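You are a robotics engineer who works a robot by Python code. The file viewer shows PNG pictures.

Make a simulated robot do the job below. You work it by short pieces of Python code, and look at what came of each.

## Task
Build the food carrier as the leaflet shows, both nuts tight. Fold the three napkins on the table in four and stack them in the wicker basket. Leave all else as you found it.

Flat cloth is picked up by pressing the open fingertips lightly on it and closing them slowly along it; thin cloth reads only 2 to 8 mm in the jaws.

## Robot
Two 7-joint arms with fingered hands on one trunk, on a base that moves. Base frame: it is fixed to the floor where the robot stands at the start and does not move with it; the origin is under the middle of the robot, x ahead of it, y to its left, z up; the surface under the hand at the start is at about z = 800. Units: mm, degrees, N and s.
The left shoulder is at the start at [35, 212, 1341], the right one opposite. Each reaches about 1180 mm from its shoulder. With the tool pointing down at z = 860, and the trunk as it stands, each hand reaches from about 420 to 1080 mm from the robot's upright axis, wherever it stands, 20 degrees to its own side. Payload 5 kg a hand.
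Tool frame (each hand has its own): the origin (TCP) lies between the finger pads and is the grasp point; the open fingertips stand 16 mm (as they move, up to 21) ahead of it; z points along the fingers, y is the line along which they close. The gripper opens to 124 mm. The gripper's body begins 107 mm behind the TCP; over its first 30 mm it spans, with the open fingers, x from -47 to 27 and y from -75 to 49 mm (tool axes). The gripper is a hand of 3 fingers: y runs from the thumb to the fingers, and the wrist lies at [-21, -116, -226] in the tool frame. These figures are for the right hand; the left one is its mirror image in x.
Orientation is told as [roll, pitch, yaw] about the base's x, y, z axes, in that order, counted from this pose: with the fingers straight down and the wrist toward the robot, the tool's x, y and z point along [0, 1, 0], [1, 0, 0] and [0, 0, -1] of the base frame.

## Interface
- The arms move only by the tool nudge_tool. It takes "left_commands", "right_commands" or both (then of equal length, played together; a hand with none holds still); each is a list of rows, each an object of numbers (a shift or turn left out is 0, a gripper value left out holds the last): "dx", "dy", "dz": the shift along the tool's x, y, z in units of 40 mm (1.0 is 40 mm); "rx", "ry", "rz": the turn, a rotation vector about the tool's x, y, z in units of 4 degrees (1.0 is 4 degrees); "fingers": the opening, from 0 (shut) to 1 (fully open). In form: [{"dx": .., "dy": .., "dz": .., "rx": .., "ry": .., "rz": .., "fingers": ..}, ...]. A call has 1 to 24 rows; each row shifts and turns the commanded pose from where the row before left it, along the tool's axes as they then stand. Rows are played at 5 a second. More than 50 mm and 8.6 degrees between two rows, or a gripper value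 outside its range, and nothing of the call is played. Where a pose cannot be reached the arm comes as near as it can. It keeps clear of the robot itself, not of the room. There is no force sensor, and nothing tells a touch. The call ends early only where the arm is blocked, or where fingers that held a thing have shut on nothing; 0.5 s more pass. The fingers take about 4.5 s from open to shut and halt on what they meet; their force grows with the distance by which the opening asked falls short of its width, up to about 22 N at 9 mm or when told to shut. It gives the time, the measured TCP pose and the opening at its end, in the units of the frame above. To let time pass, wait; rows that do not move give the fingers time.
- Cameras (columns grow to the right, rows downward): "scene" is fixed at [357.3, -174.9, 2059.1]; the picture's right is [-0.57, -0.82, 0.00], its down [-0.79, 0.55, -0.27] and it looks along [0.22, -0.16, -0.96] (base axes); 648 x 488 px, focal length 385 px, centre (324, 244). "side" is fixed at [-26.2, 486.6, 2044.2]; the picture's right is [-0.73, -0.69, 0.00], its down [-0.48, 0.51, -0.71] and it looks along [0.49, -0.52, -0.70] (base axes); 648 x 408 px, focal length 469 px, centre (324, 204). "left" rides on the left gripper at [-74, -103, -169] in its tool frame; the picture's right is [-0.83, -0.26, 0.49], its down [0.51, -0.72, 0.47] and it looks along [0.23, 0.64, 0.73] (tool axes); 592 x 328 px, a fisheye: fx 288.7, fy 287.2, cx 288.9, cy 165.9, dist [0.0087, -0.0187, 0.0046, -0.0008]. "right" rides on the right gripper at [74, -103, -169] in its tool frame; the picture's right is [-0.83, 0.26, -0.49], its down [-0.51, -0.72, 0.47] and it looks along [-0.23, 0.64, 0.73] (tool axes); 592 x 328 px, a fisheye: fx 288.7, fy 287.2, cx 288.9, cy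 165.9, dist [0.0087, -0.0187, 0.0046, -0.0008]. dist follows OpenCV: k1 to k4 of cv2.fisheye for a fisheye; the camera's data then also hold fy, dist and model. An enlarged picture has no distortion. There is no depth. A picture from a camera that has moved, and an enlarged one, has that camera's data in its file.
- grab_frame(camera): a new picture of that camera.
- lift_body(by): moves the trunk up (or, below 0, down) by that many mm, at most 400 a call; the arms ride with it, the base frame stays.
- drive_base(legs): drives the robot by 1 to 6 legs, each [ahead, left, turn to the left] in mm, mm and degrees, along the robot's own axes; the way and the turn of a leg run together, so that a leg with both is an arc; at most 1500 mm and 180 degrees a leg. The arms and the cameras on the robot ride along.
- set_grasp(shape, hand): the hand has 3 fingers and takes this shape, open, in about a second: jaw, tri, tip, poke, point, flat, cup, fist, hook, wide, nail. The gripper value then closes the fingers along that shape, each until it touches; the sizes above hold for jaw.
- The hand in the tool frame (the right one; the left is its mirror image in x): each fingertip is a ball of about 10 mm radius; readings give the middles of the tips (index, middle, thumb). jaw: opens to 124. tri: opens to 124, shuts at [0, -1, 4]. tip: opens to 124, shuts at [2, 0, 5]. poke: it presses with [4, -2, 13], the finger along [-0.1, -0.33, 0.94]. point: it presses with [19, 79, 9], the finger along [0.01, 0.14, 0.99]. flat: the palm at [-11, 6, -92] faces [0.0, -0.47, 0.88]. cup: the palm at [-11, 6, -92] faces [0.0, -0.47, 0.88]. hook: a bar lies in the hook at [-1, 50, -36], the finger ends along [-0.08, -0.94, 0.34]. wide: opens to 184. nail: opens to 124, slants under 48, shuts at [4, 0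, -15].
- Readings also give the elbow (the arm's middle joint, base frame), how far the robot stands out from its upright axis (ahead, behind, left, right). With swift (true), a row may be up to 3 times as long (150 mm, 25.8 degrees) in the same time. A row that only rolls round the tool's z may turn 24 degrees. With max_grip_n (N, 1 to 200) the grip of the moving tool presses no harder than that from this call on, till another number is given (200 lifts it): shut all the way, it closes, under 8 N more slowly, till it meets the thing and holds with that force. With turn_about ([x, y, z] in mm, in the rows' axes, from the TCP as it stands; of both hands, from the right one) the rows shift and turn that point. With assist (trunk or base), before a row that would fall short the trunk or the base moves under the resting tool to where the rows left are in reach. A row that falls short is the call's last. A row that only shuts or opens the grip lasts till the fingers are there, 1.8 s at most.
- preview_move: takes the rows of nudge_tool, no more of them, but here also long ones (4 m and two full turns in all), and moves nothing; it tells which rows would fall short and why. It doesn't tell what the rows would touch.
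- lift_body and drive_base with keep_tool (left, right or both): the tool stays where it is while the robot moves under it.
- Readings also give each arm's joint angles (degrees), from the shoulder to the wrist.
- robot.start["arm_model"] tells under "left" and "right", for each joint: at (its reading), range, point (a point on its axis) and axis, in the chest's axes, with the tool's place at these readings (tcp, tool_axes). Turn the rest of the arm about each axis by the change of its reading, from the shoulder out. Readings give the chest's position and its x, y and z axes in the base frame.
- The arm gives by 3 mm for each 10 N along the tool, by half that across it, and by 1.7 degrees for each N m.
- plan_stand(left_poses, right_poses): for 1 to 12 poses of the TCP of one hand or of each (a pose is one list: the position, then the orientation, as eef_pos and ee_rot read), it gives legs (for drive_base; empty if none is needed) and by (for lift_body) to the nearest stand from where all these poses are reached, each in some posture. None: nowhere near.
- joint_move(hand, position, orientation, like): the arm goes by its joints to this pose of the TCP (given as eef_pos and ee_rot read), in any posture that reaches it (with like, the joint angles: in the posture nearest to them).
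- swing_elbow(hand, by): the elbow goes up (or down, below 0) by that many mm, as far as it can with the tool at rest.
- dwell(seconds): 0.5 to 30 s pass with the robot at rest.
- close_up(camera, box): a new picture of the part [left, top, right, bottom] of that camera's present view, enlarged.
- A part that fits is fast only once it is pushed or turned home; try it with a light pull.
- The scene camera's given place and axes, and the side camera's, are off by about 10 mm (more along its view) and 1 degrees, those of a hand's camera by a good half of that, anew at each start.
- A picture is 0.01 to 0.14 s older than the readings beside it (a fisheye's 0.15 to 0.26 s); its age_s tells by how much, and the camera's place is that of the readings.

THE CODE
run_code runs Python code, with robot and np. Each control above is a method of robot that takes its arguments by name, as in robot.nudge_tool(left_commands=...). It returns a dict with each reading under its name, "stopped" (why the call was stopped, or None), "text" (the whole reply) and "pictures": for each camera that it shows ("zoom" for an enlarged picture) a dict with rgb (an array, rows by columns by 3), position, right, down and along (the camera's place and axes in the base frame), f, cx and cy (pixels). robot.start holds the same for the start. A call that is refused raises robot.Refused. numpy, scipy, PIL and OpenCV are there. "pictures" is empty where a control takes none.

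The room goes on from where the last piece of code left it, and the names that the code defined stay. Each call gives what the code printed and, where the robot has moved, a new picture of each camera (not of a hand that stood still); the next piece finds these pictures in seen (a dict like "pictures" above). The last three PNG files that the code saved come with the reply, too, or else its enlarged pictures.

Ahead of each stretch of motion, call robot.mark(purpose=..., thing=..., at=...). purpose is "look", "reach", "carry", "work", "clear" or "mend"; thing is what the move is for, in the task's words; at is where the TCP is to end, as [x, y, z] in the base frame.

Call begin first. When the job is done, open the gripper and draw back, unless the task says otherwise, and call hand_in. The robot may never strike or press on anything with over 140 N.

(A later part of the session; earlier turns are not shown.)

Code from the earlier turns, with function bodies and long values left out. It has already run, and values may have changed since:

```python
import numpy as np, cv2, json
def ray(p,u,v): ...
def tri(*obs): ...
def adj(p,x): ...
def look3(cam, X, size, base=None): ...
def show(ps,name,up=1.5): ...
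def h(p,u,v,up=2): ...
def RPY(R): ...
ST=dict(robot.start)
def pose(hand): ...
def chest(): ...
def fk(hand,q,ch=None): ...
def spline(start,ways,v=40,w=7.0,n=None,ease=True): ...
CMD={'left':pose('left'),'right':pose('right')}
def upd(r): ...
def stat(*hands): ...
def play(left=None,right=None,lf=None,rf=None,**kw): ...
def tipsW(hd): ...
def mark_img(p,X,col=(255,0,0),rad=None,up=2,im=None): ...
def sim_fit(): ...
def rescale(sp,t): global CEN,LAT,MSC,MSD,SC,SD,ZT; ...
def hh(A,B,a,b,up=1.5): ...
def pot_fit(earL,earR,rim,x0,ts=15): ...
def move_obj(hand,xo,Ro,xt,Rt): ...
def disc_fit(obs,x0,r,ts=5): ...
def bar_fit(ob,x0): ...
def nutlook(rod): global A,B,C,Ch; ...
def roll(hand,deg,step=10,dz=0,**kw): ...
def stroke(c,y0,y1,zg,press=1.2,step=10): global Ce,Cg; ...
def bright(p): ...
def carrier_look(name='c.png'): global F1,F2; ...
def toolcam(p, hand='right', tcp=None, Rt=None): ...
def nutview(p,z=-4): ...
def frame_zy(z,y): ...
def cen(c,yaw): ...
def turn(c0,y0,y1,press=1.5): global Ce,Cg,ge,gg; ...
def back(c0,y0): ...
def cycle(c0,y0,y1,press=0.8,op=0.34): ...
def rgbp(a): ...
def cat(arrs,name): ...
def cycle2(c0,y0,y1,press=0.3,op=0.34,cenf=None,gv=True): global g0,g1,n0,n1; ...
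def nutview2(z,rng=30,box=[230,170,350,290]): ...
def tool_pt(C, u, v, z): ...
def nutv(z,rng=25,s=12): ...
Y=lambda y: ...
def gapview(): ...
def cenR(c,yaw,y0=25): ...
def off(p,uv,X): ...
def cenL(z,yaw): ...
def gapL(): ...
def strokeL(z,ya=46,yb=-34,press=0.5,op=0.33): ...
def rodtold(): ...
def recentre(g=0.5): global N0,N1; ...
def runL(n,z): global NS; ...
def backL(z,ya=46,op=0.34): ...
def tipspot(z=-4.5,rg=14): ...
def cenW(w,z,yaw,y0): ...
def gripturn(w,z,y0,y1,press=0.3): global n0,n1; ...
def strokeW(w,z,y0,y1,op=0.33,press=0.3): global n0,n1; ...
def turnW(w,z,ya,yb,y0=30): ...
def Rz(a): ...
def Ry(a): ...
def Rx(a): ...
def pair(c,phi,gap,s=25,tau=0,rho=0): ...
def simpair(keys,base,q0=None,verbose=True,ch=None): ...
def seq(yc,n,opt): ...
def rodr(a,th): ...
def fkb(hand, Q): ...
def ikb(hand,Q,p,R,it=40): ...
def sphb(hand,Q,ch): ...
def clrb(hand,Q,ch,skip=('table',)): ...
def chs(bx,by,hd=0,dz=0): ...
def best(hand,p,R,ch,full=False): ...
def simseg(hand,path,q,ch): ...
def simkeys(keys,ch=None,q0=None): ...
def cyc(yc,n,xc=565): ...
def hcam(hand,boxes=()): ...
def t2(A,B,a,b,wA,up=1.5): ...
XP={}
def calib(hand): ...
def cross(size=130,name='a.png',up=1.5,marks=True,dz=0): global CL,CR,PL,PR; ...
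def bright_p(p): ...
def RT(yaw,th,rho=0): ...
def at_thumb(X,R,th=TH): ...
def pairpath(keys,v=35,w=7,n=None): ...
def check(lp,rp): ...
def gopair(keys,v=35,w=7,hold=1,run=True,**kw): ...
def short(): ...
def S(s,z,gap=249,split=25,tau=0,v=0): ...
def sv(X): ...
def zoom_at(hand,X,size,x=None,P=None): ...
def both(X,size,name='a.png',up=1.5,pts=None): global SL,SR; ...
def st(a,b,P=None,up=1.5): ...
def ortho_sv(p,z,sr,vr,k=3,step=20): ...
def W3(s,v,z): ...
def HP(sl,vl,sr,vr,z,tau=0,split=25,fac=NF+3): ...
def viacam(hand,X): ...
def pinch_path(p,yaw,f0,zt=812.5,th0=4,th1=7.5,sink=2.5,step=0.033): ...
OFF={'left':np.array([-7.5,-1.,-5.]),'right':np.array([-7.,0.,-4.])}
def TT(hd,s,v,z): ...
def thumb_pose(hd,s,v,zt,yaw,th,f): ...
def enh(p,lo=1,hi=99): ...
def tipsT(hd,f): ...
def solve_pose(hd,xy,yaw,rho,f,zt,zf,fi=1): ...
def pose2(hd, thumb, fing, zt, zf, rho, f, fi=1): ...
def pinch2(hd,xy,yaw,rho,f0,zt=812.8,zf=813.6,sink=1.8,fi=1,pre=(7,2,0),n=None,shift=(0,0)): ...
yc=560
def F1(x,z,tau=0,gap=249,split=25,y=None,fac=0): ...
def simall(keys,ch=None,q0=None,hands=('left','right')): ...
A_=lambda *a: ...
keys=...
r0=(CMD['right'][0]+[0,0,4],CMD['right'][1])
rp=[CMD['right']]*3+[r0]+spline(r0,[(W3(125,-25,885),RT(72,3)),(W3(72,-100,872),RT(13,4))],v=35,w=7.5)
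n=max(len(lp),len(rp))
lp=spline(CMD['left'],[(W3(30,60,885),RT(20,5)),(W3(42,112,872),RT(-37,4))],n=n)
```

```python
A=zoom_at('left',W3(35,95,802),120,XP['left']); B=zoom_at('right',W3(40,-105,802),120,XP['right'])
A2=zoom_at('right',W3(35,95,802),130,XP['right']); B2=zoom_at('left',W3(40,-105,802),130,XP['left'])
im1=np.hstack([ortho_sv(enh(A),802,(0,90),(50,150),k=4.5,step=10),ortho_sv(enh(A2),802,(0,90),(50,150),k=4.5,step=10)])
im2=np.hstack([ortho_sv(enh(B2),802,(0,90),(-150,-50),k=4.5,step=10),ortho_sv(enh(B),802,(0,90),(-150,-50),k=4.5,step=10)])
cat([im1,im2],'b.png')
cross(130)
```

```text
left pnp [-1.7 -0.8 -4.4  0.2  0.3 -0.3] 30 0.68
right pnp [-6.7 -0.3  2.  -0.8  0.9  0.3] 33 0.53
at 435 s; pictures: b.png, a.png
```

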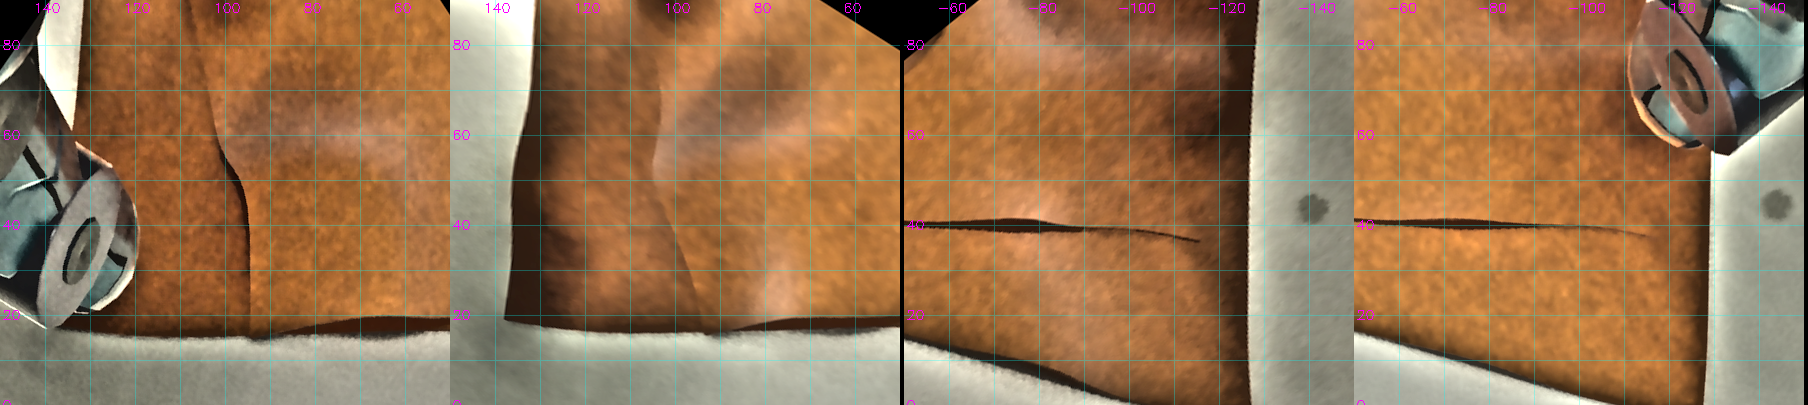

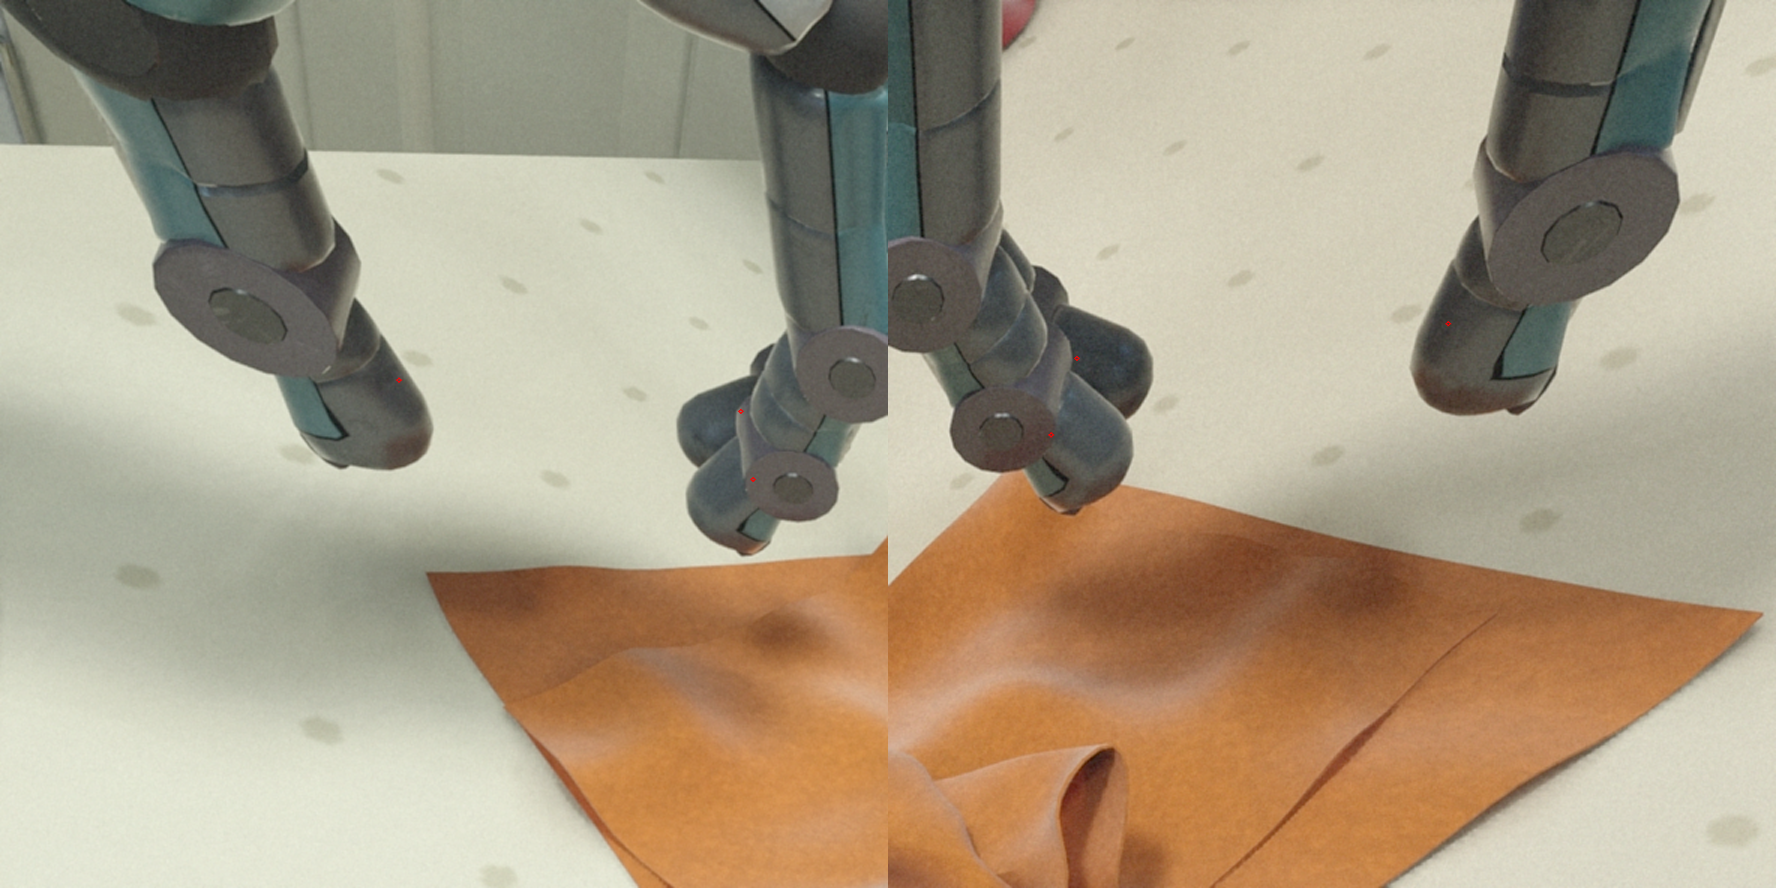

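```python
for hd in('left','right'):
    T=tipsW(hd); Tv=viacam(hd,T); print(hd,'viacam-told',(Tv-T).round(1).tolist())
OL=zoom_at('left',tipsW('left')[0],60,XP['left']); OR=zoom_at('right',tipsW('right')[0],60,XP['right'])
XL=zoom_at('right',tipsW('left')[0],60,XP['right']); XR=zoom_at('left',tipsW('right')[0],60,XP['left'])
show([mark_img(bright_p(OL),viacam('left',tipsW('left')),rad=9,up=0.78),mark_img(bright_p(XL),viacam('left',tipsW('left')),rad=9,up=0.78),mark_img(bright_p(OR),viacam('right',tipsW('right')),rad=9,up=0.78),mark_img(bright_p(XR),viacam('right',tipsW('right')),rad=9,up=0.78)],'a.png',1)
print([p['rgb'].shape for p in(OL,XL,OR,XR)])
```

```text
left viacam-told [[-2.7, -1.0, -5.3], [-2.6, -1.1, -5.3], [-2.5, -0.8, -4.9]]
right viacam-told [[-9.2, -1.9, -0.1], [-9.1, -1.9, 0.2], [-9.1, -2.2, 1.2]]
[(592, 592, 3), (592, 592, 3), (592, 592, 3), (592, 592, 3)]
at 435 s; pictures: a.png
```

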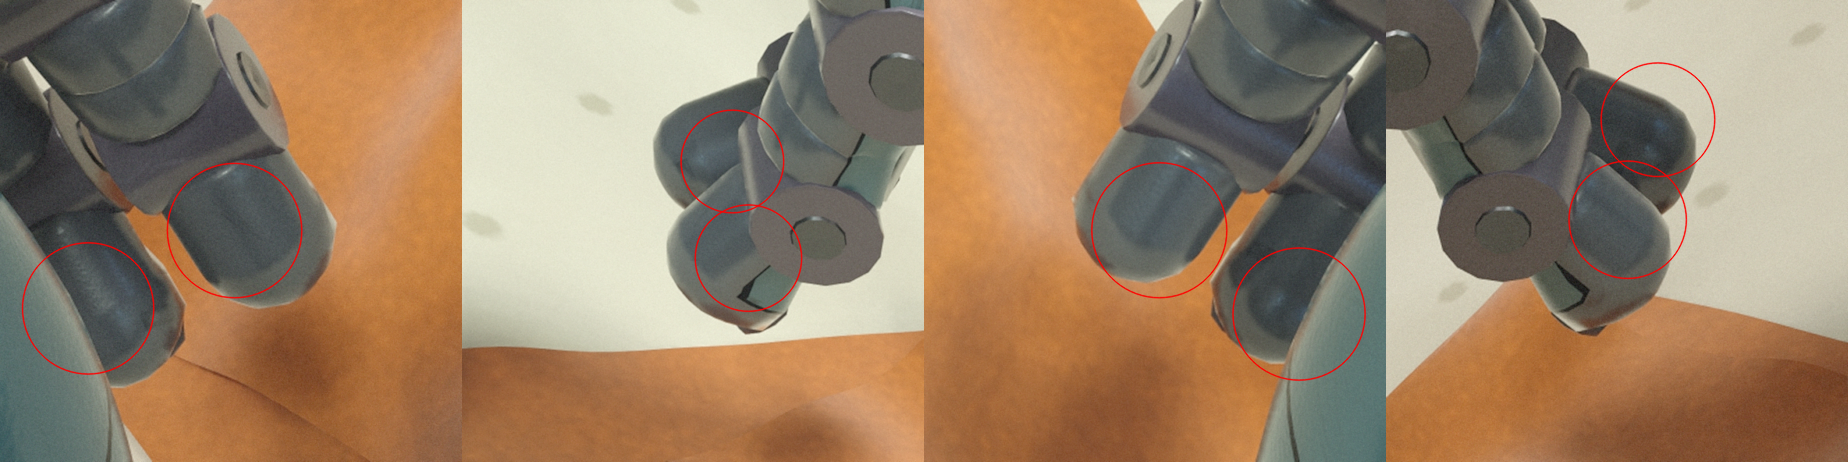

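```python
KC={}
for hd,(P1,a,P2,b) in {'left':(OL,(268,242),XL,(727-462,262)),'right':(OR,(1141-924,218),XR,(1610-1386,264))}.items():
    X,e=tri(h(P1,*a,0.78),h(P2,*b,0.78)); T=tipsW(hd)[0]; Tv=viacam(hd,T)[0]
    KC[hd]=pose(hd)[1].T@(X-Tv); print(hd,'true-told',(X-T).round(1),e,'const tool',KC[hd].round(1))
def trueoff(hd):
    p,R=pose(hd); return viacam(hd,p)[0]+R@KC[hd]-p
print(trueoff('left'),trueoff('right'))
```

```text
left true-told [-8.5 -1.4 -4.8] [0.8, 0.8] const tool [-3.8 -4.3 -0.8]
right true-told [-5.3  0.1 -5.8] [0.7, 0.7] const tool [1.1 3.8 6. ]
[-8.34 -1.35 -4.56] [-5.2   0.04 -5.09]
at 435 s; pictures: none, as the robot has not moved
```

```python
for hd in('left','right'): OFF[hd]=trueoff(hd)
def corner_pinch(hd,X,yaw,f0=0.36,zc=813.0,press=5.0,lead=4.0,sink=2.3,rho=0,pre=(12,4,0),shift=0):
    """X true thumb xy; zc true thumb-centre height at contact"""
    zt=zc-OFF[hd][2]-press; T=tipsT(hd,f0)
    (p,R),th=solve_pose(hd,[0,0],yaw,rho,f0,zt,zt+lead,0); xy=np.array(X[:2])-OFF[hd][:2]-(R@T[2])[:2]
    d=np.array([np.cos(np.radians(yaw)),np.sin(np.radians(yaw))])
    return pinch2(hd,xy,yaw,rho,f0,zt,zt+lead,sink,fi=0,pre=pre,shift=d*shift)
lp,lf=corner_pinch('left',W3(20.5,88.5,0),-38,lead=3); rp,rf=corner_pinch('right',W3(42.5,-108.5,0),13,lead=3)
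n=max(len(spline(CMD['left'],[lp[0]],v=25)),len(spline(CMD['right'],[rp[0]],v=25)))
a=spline(CMD['left'],[lp[0]],n=n); b=spline(CMD['right'],[rp[0]],n=n)
robot.mark(purpose='reach',thing='orange napkin',at=rp[-1][0].tolist())
if check(a+lp[1:],b+rp[1:]):
    r=play(left=a+lp[1:]+[lp[-1]]*4,right=b+rp[1:]+[rp[-1]]*4,lf=[None]*(n-1)+lf,rf=[None]*(n-1)+rf); short(); print(r['stopped'])
    cross(130,marks=False)
```

```text
L err   0 clr  192 shelf   @0/13 mg  36 j4 q [58, 72, -72, 105, 73, -25, -7] E [131, 933, 1216]
R err   0 clr   42 handle  @11/13 mg  35 j4 q [84, 14, -107, 104, 21, -75, 96] E [440, -14, 1161]
l [571.7, 629.2, 818.5] [0.0, -5.0, -38.0] w 6.5 E [ 132.  933. 1218.] tips [[-7.8, 9.8, 3.6], [14.8, 11.2, 2.9], [-0.6, -6.1, 0.8]] | cmd [572.  630.2 816.3]
r [544.2, 460.7, 818.1] [0.0, -4.7, 13.1] w 9.2 E [ 440.  -14. 1161.] tips [[8.3, 11.7, 4.3], [-15.8, 10.7, 4.1], [1.4, -7.2, 1.0]] | cmd [545.3 460.6 816.9]
t 439.5
None
left pnp [-1.9 -0.9 -3.8  0.2  0.3 -0.3] 23 0.46
right pnp [-8.8 -0.6  0.9 -0.9  0.8  0.3] 23 0.71
at 440 s; pictures: scene, right, left, side, a.png
```

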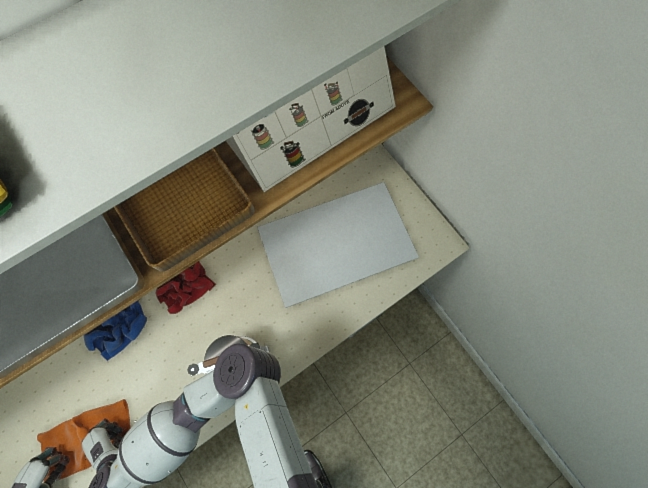

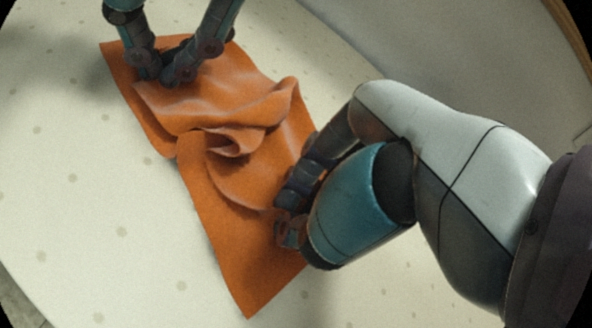

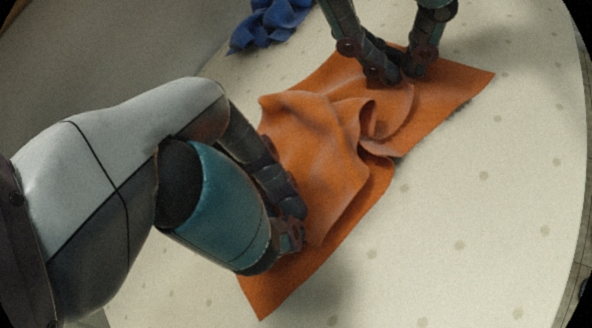

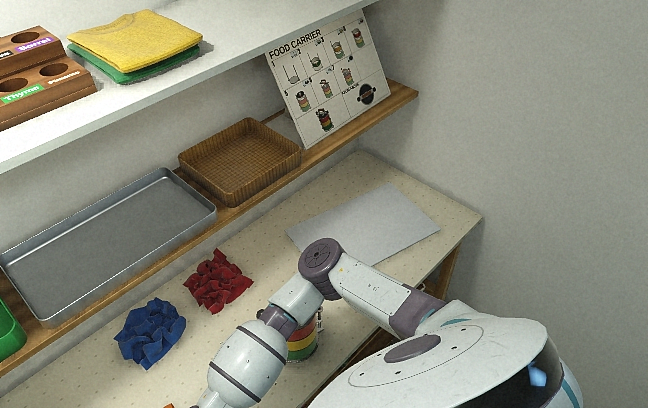

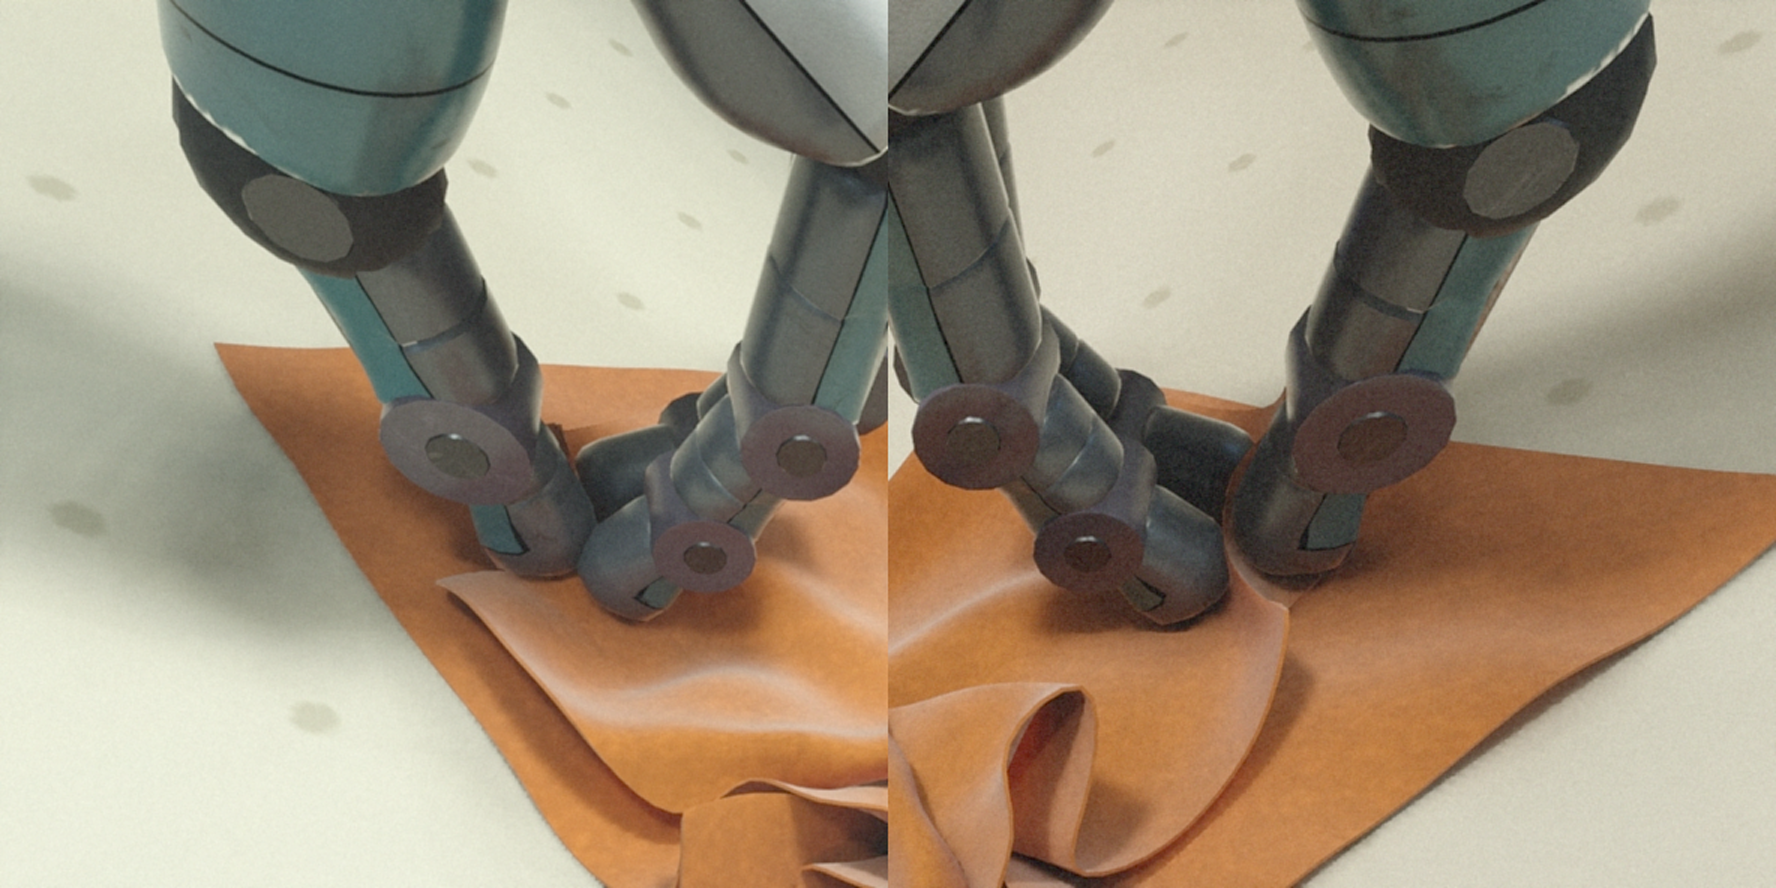

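```python
l1=(CMD['left'][0]+[0,4,28],CMD['left'][1]); r1=(CMD['right'][0]+[0,-4,28],CMD['right'][1])
robot.mark(purpose='carry',thing='orange napkin',at=l1[0].tolist())
r=play(left=spline(CMD['left'],[l1],v=8)+[l1],right=spline(CMD['right'],[r1],v=8)+[r1]); short(); print(r['stopped'])
cross(130,marks=False,dz=-10)
```

```text
l [572.5, 633.4, 844.9] [0.0, -4.8, -38.1] w 4.8 E [ 126.  938. 1231.] tips [[-7.3, 10.1, 4.0], [14.7, 9.9, 3.0], [1.9, -5.2, 1.1]] | cmd [572.  634.2 844.3]
r [545.5, 457.0, 845.4] [-0.1, -4.8, 13.1] w 3.7 E [ 445.  -21. 1177.] tips [[8.7, 11.1, 5.0], [-16.6, 10.1, 4.8], [0.3, -6.1, 2.3]] | cmd [545.3 456.6 844.9]
t 441.0
None
left pnp [-2.7 -0.8 -5.6  0.2  0.2 -0.2] 27 0.64
right pnp [-12.9  -0.6  -5.8  -0.7  -0.7   0.2] 27 2.0
at 441 s; pictures: scene, right, left, side, a.png
```

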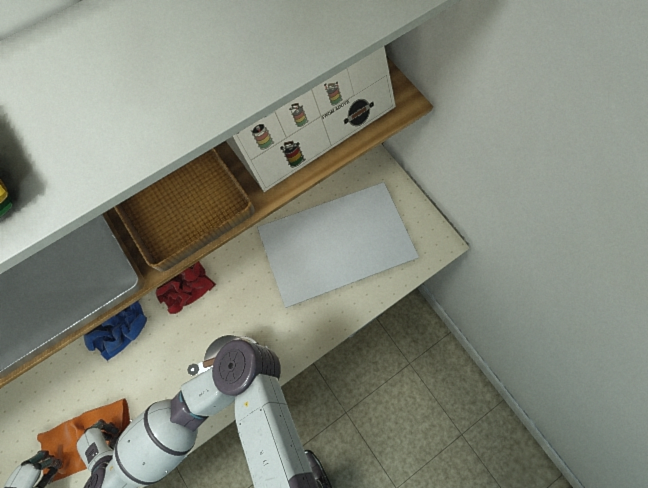

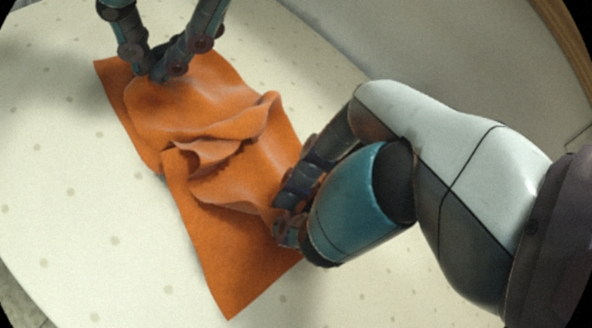

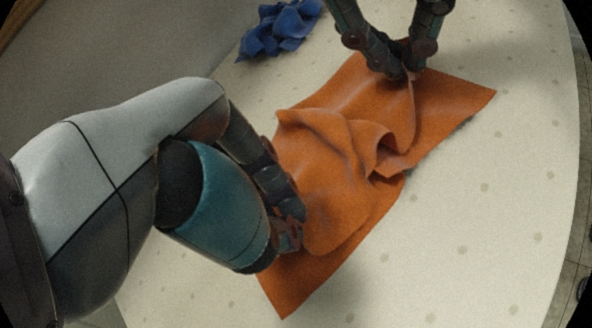

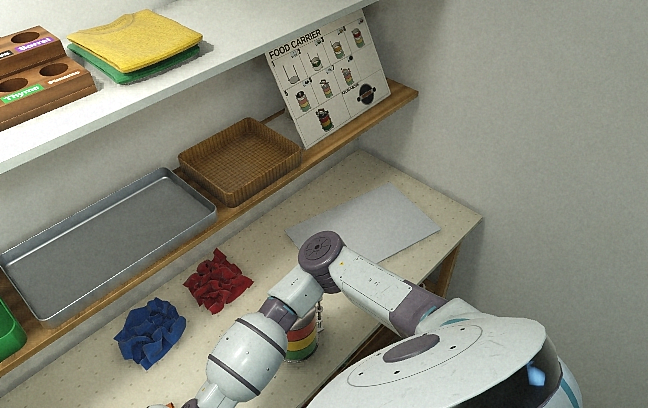

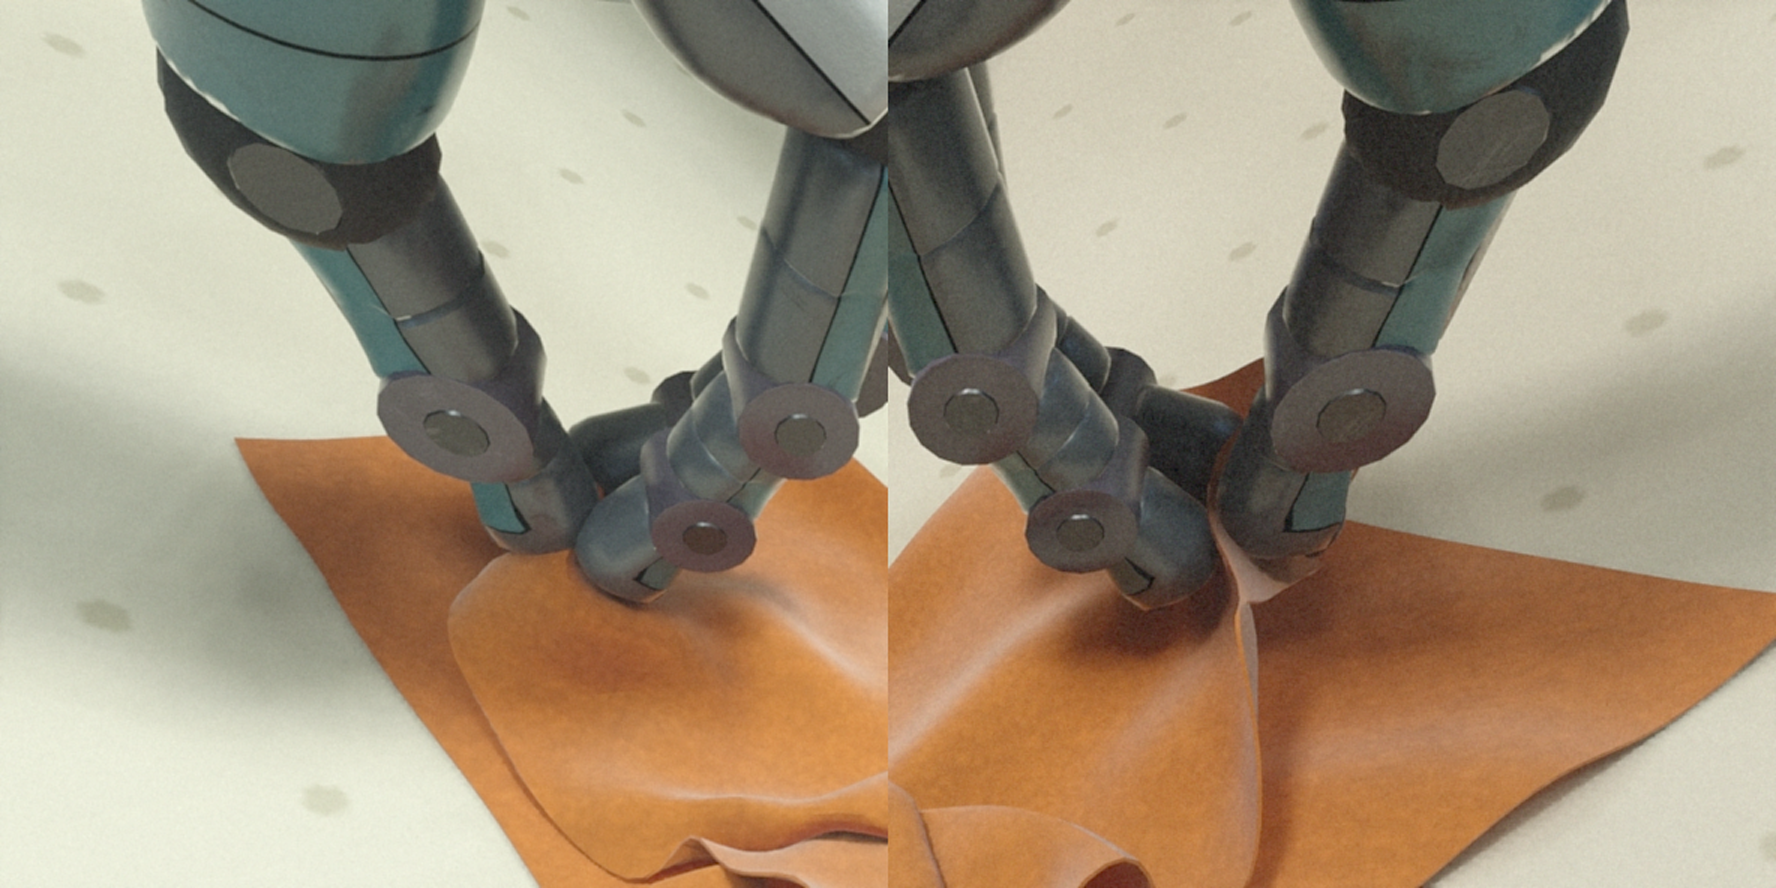

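```python
yc=570
robot.mark(purpose='carry',thing='orange napkin',at=[535,445,1112])
gopair([F1(566,930,3,gap=215,y=552,fac=-9),F1(558,1020,4,gap=232,y=562,fac=-4),F1(540,1112,5,gap=240)],v=30)
PL=robot.grab_frame(camera='left')['pictures']['left']; PR=robot.grab_frame(camera='right')['pictures']['right']
show([bright_p(PL),bright_p(PR)],'a.png',1.5)
z=look3('scene',[540,570,950],520); show([bright_p(z)],'c.png',1.3)
```

```text
rows 11
L err   0 clr  114 shelf   @5/11 mg  20 j4 q [74, 90, -61, 123, 80, -48, 11] E [34, 967, 1342]
R err   0 clr   62 handle  @0/11 mg  24 j4 q [106, 19, -92, 119, 48, -80, 79] E [466, -59, 1345]
l [540.9, 689.5, 1111.5] [2.2, -4.3, -25.2] w 4.8 E [  36.  967. 1341.] tips [[-7.3, 10.1, 4.0], [14.7, 9.9, 3.0], [1.9, -5.2, 1.1]] | cmd [ 540.  690. 1112.]
r [541.2, 450.1, 1111.5] [-2.2, -4.3, 25.0] w 3.7 E [ 466.  -58. 1346.] tips [[8.7, 11.1, 5.0], [-16.6, 10.1, 4.8], [0.3, -6.1, 2.3]] | cmd [ 540.  450. 1112.]
t 443.8
at 446 s; pictures: scene, right, left, side, a.png, c.png
```

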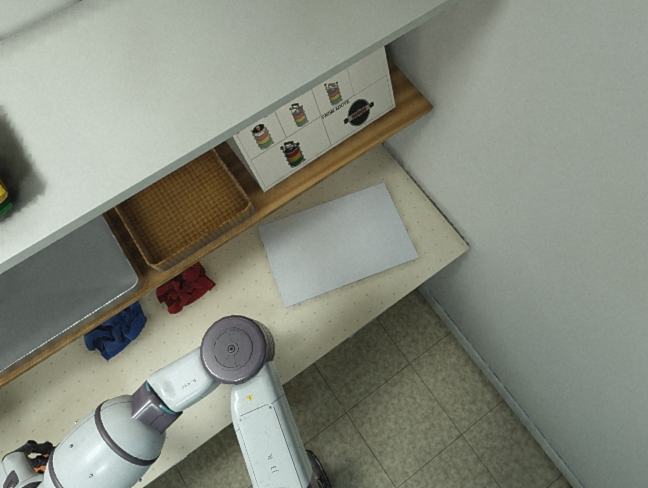

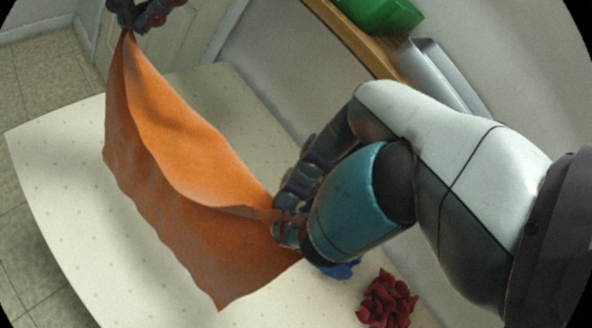

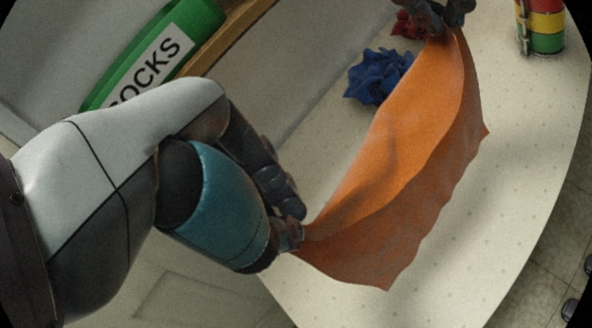

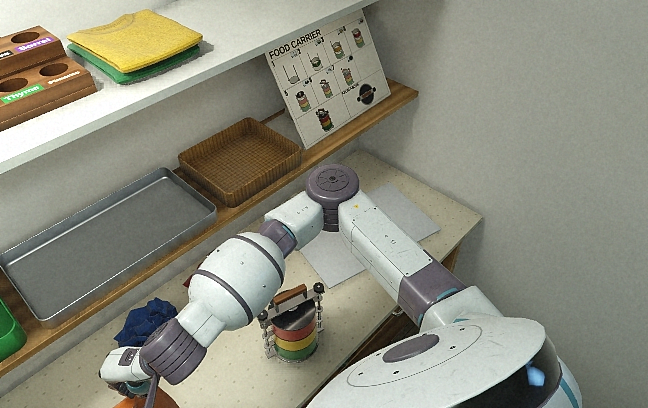

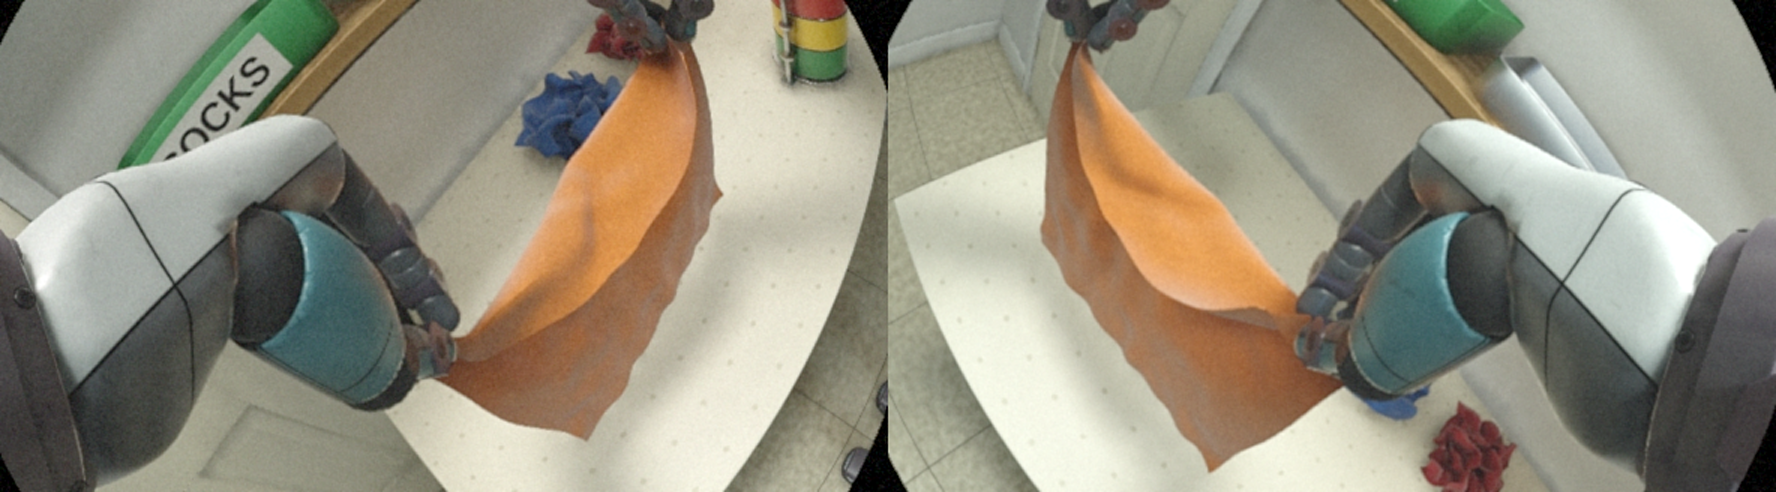

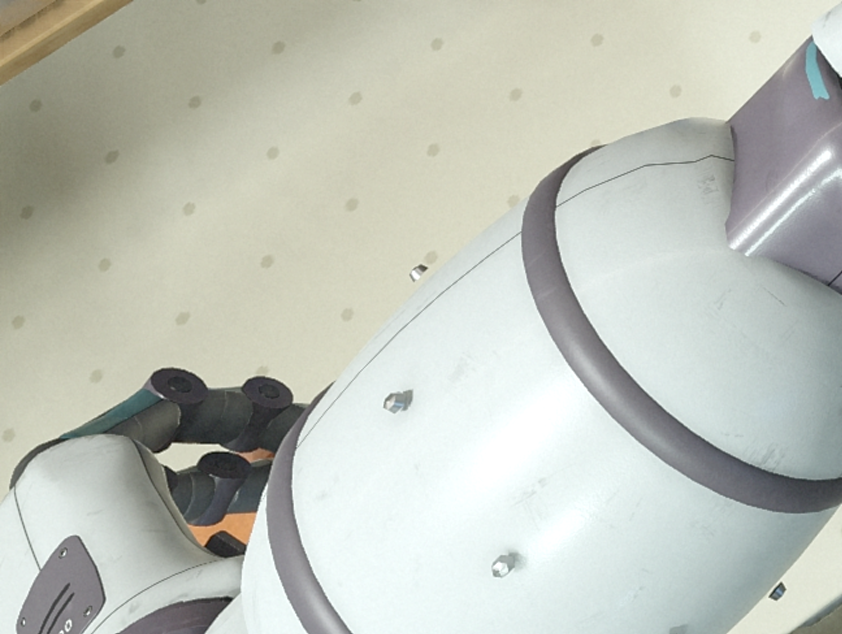

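```python
def onx(p,u,v,x):
    o,d=ray(p,u,v); return o+d*(x-o[0])/d[0]
QL=adj(PL,[-2,-1,-4,0.2,0.3,-0.3]); QR=adj(PR,[-7,-0.3,1.5,-0.8,0.85,0.3])
for a,b in [((587,439),(1043,237)),((721,195),(1213,471))]: st(a,b,(QL,QR))
for uv in [(500,285),(535,220),(565,165),(600,120),(635,70)]: print('L sil',[onx(*h(QL,*uv,1.5),x).round().tolist() for x in(540,560)])
for uv in [(500,350),(560,320),(610,275),(660,210),(690,140)]: print('L edge',[onx(*h(QL,*uv,1.5),x).round().tolist() for x in(500,520)])
for uv in [(1085,140),(1105,215),(1160,292),(1220,310)]: print('R edge',[onx(*h(QR,uv[0]-888,uv[1],1.5),x).round().tolist() for x in(500,520)])
```

```text
[519.8 689.8 846.4] sv [ -7.3 123.1 846.4] [3.5, 3.5]
[534.1 390.4 846.2] sv [  84.  -162.4  846.2] [10.4, 10.4]
L sil [[540.0, 644.0, 1082.0], [560.0, 641.0, 1055.0]]
L sil [[540.0, 606.0, 1093.0], [560.0, 597.0, 1068.0]]
L sil [[540.0, 573.0, 1101.0], [560.0, 560.0, 1078.0]]
L sil [[540.0, 537.0, 1101.0], [560.0, 519.0, 1077.0]]
L sil [[540.0, 493.0, 1102.0], [560.0, 468.0, 1079.0]]
L edge [[500.0, 670.0, 1104.0], [520.0, 671.0, 1072.0]]
L edge [[500.0, 641.0, 1078.0], [520.0, 636.0, 1041.0]]
L edge [[500.0, 604.0, 1064.0], [520.0, 592.0, 1023.0]]
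L edge [[500.0, 553.0, 1057.0], [520.0, 531.0, 1016.0]]
L edge [[500.0, 510.0, 1072.0], [520.0, 479.0, 1033.0]]
R edge [[500.0, 613.0, 1086.0], [520.0, 640.0, 1050.0]]
R edge [[500.0, 579.0, 1057.0], [520.0, 599.0, 1016.0]]
R edge [[500.0, 522.0, 1059.0], [520.0, 531.0, 1018.0]]
R edge [[500.0, 491.0, 1098.0], [520.0, 494.0, 1065.0]]
at 446 s; pictures: none, as the robot has not moved
```

```python
XP['left']=np.array([-2,-1,-4,0.2,0.3,-0.3]); XP['right']=np.array([-7,-0.3,1.5,-0.8,0.85,0.3])
PL=calib('left'); PR=calib('right')
def hang_show(name='a.png'): show([bright_p(PL),bright_p(PR)],name,1.5)
hang_show()
cross(150,name='b.png',marks=False,dz=-30)
```

```text
left pnp [ 0.2  1.2 -4.6  0.3  0.4 -0.1] 35 0.48
right pnp [-4.6 -1.8  2.1 -1.   0.8  0.3] 32 0.36
left pnp [ 0.7  0.7 -4.7  0.3  0.4 -0.1] 37 0.48
right pnp [-5.2 -2.1  1.7 -0.9  0.7  0.3] 34 0.49
at 446 s; pictures: a.png, b.png
```

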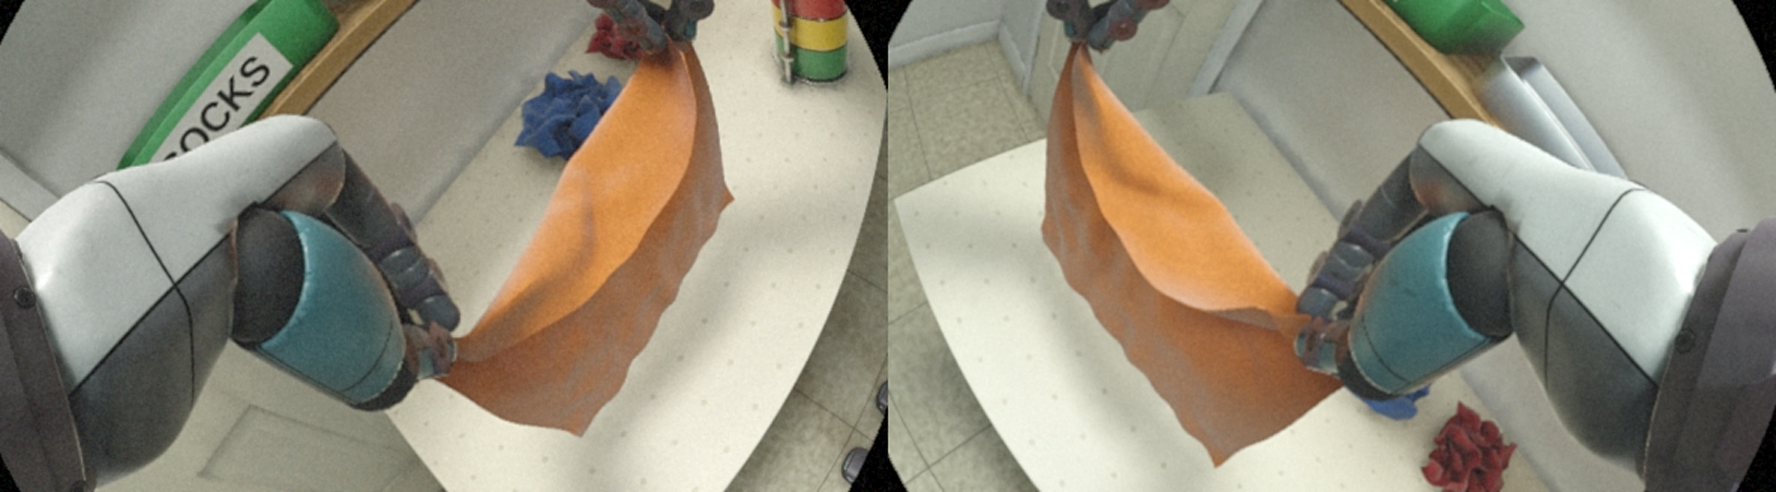

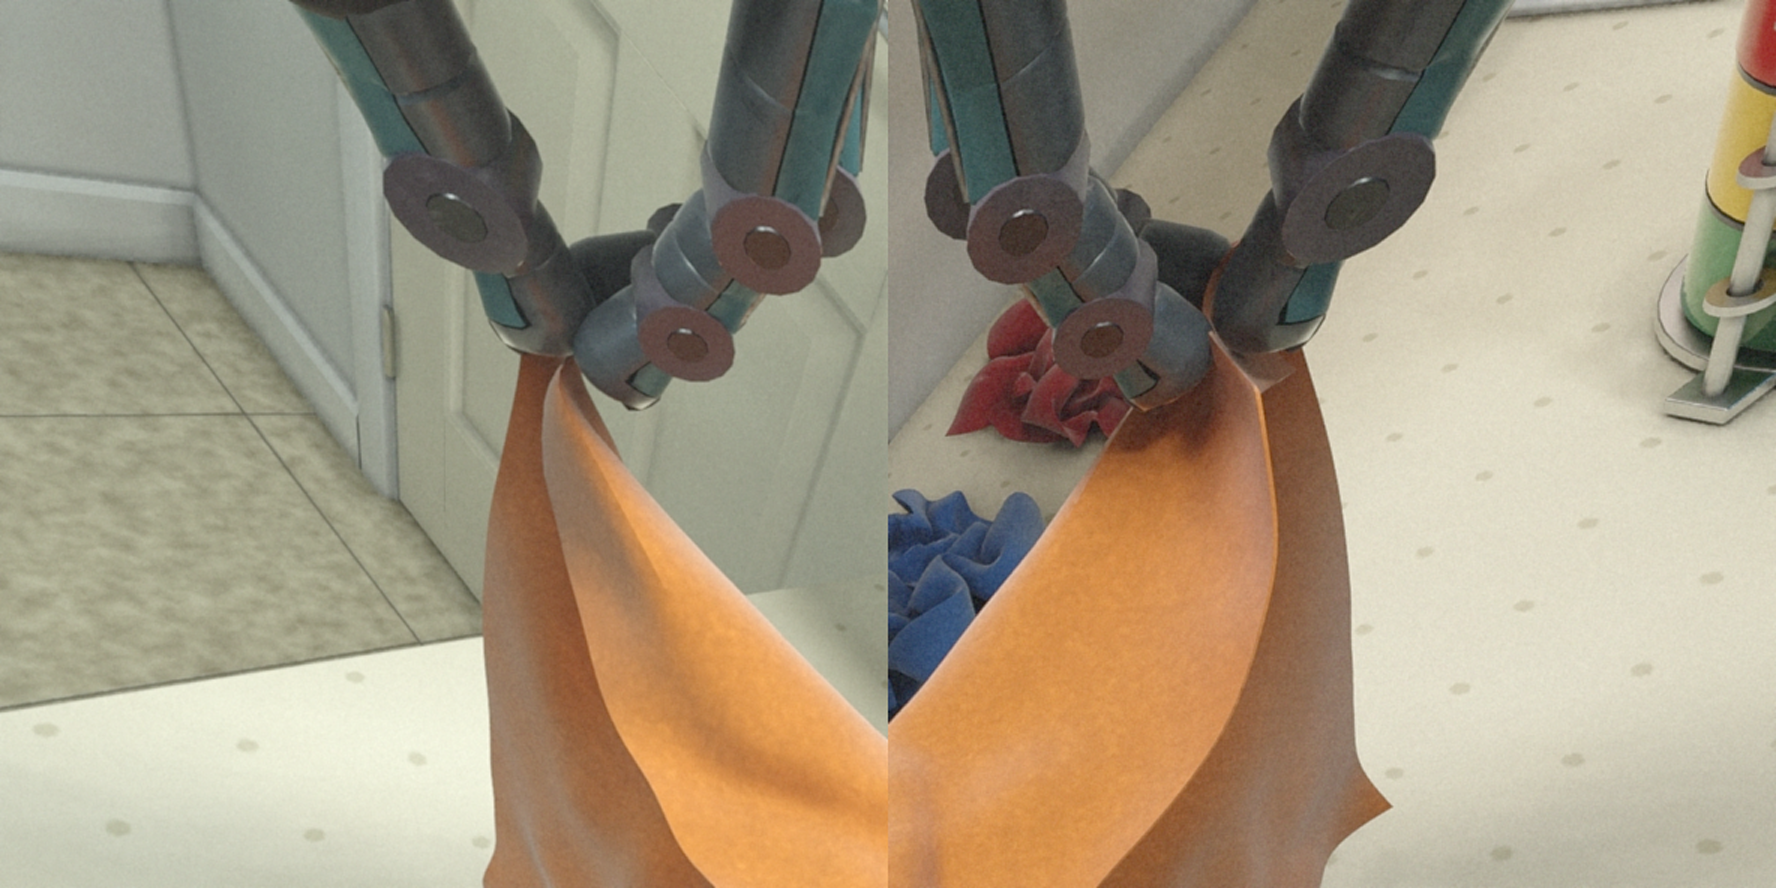

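```python
for a,b in [((582,436),(1041,232)),((733,199),(1216,466))]: st(a,b,(PL,PR))
print(trueoff('left'),trueoff('right'),tipsW('left').round(),tipsW('right').round())
both([530,570,950],520,up=1.5)
```

```text
[525.4 693.9 845.6] sv [ -2.9 128.5 845.6] [1.8, 1.8]
[534.9 386.8 837.3] sv [  85.7 -165.7  837.3] [0.2, 0.2]
[-6.1  -0.17 -5.32] [-3.59 -1.44 -5.34] [[ 547.  679. 1108.]
 [ 556.  699. 1110.]
 [ 537.  693. 1110.]] [[ 548.  463. 1107.]
 [ 558.  439. 1108.]
 [ 536.  448. 1109.]]
at 446 s; pictures: a.png
```

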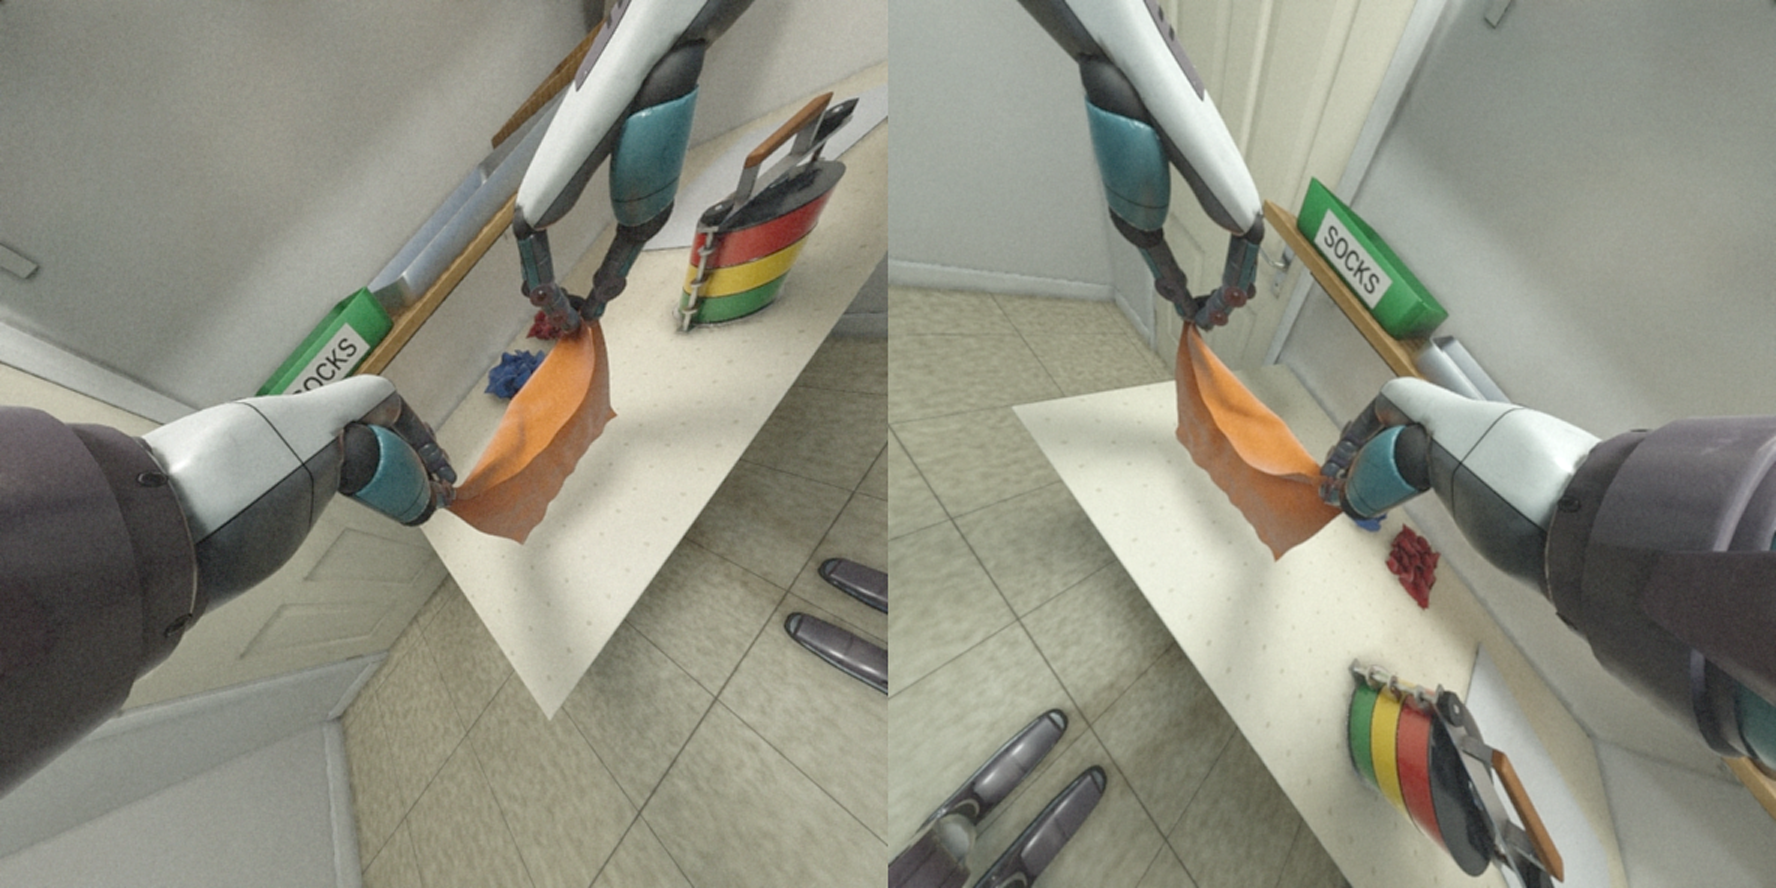

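```python
robot.mark(purpose='carry',thing='orange napkin',at=[360,450,1112])
r=upd(robot.drive_base(legs=[[-180,0,0]])); print(r['stopped']); stat()
for hd in('left','right'): CMD[hd]=pose(hd)
PL=calib('left'); PR=calib('right'); hang_show()
```

```text
None
left [356.5, 689.4, 1111.4] [2.2, -4.3, -25.2] w 4.8 E [-148.8, 966.0, 1340.9] q [74.3, 90.1, -60.7, 123.0, 80.0, -48.0, 10.6] tips [[-7.3, 10.1, 4.0], [14.7, 9.9, 3.0], [1.9, -5.2, 1.1]] | cmd [ 540.  690. 1112.] [  2.1  -4.5 -25.1]
right [356.9, 450.0, 1111.2] [-2.2, -4.3, 25.0] w 3.7 E [281.9, -59.1, 1346.1] q [106.2, 19.2, -92.5, 119.0, 48.7, -80.0, 78.8] tips [[8.7, 11.1, 5.0], [-16.6, 10.1, 4.8], [0.3, -6.1, 2.3]] | cmd [ 540.  450. 1112.] [-2.1 -4.5 25.1]
t 448.1 chest [-201.1, 276.0, 1346.2] base [-217.5, 276.7, 0.3]
left pnp [ 1.6 -2.5 -1.9  0.5  0.6 -0.1] 7 0.27
right pnp [-3.   1.2  4.5 -1.3  1.   0.1] 12 0.41
at 450 s; pictures: scene, right, left, side, a.png
```

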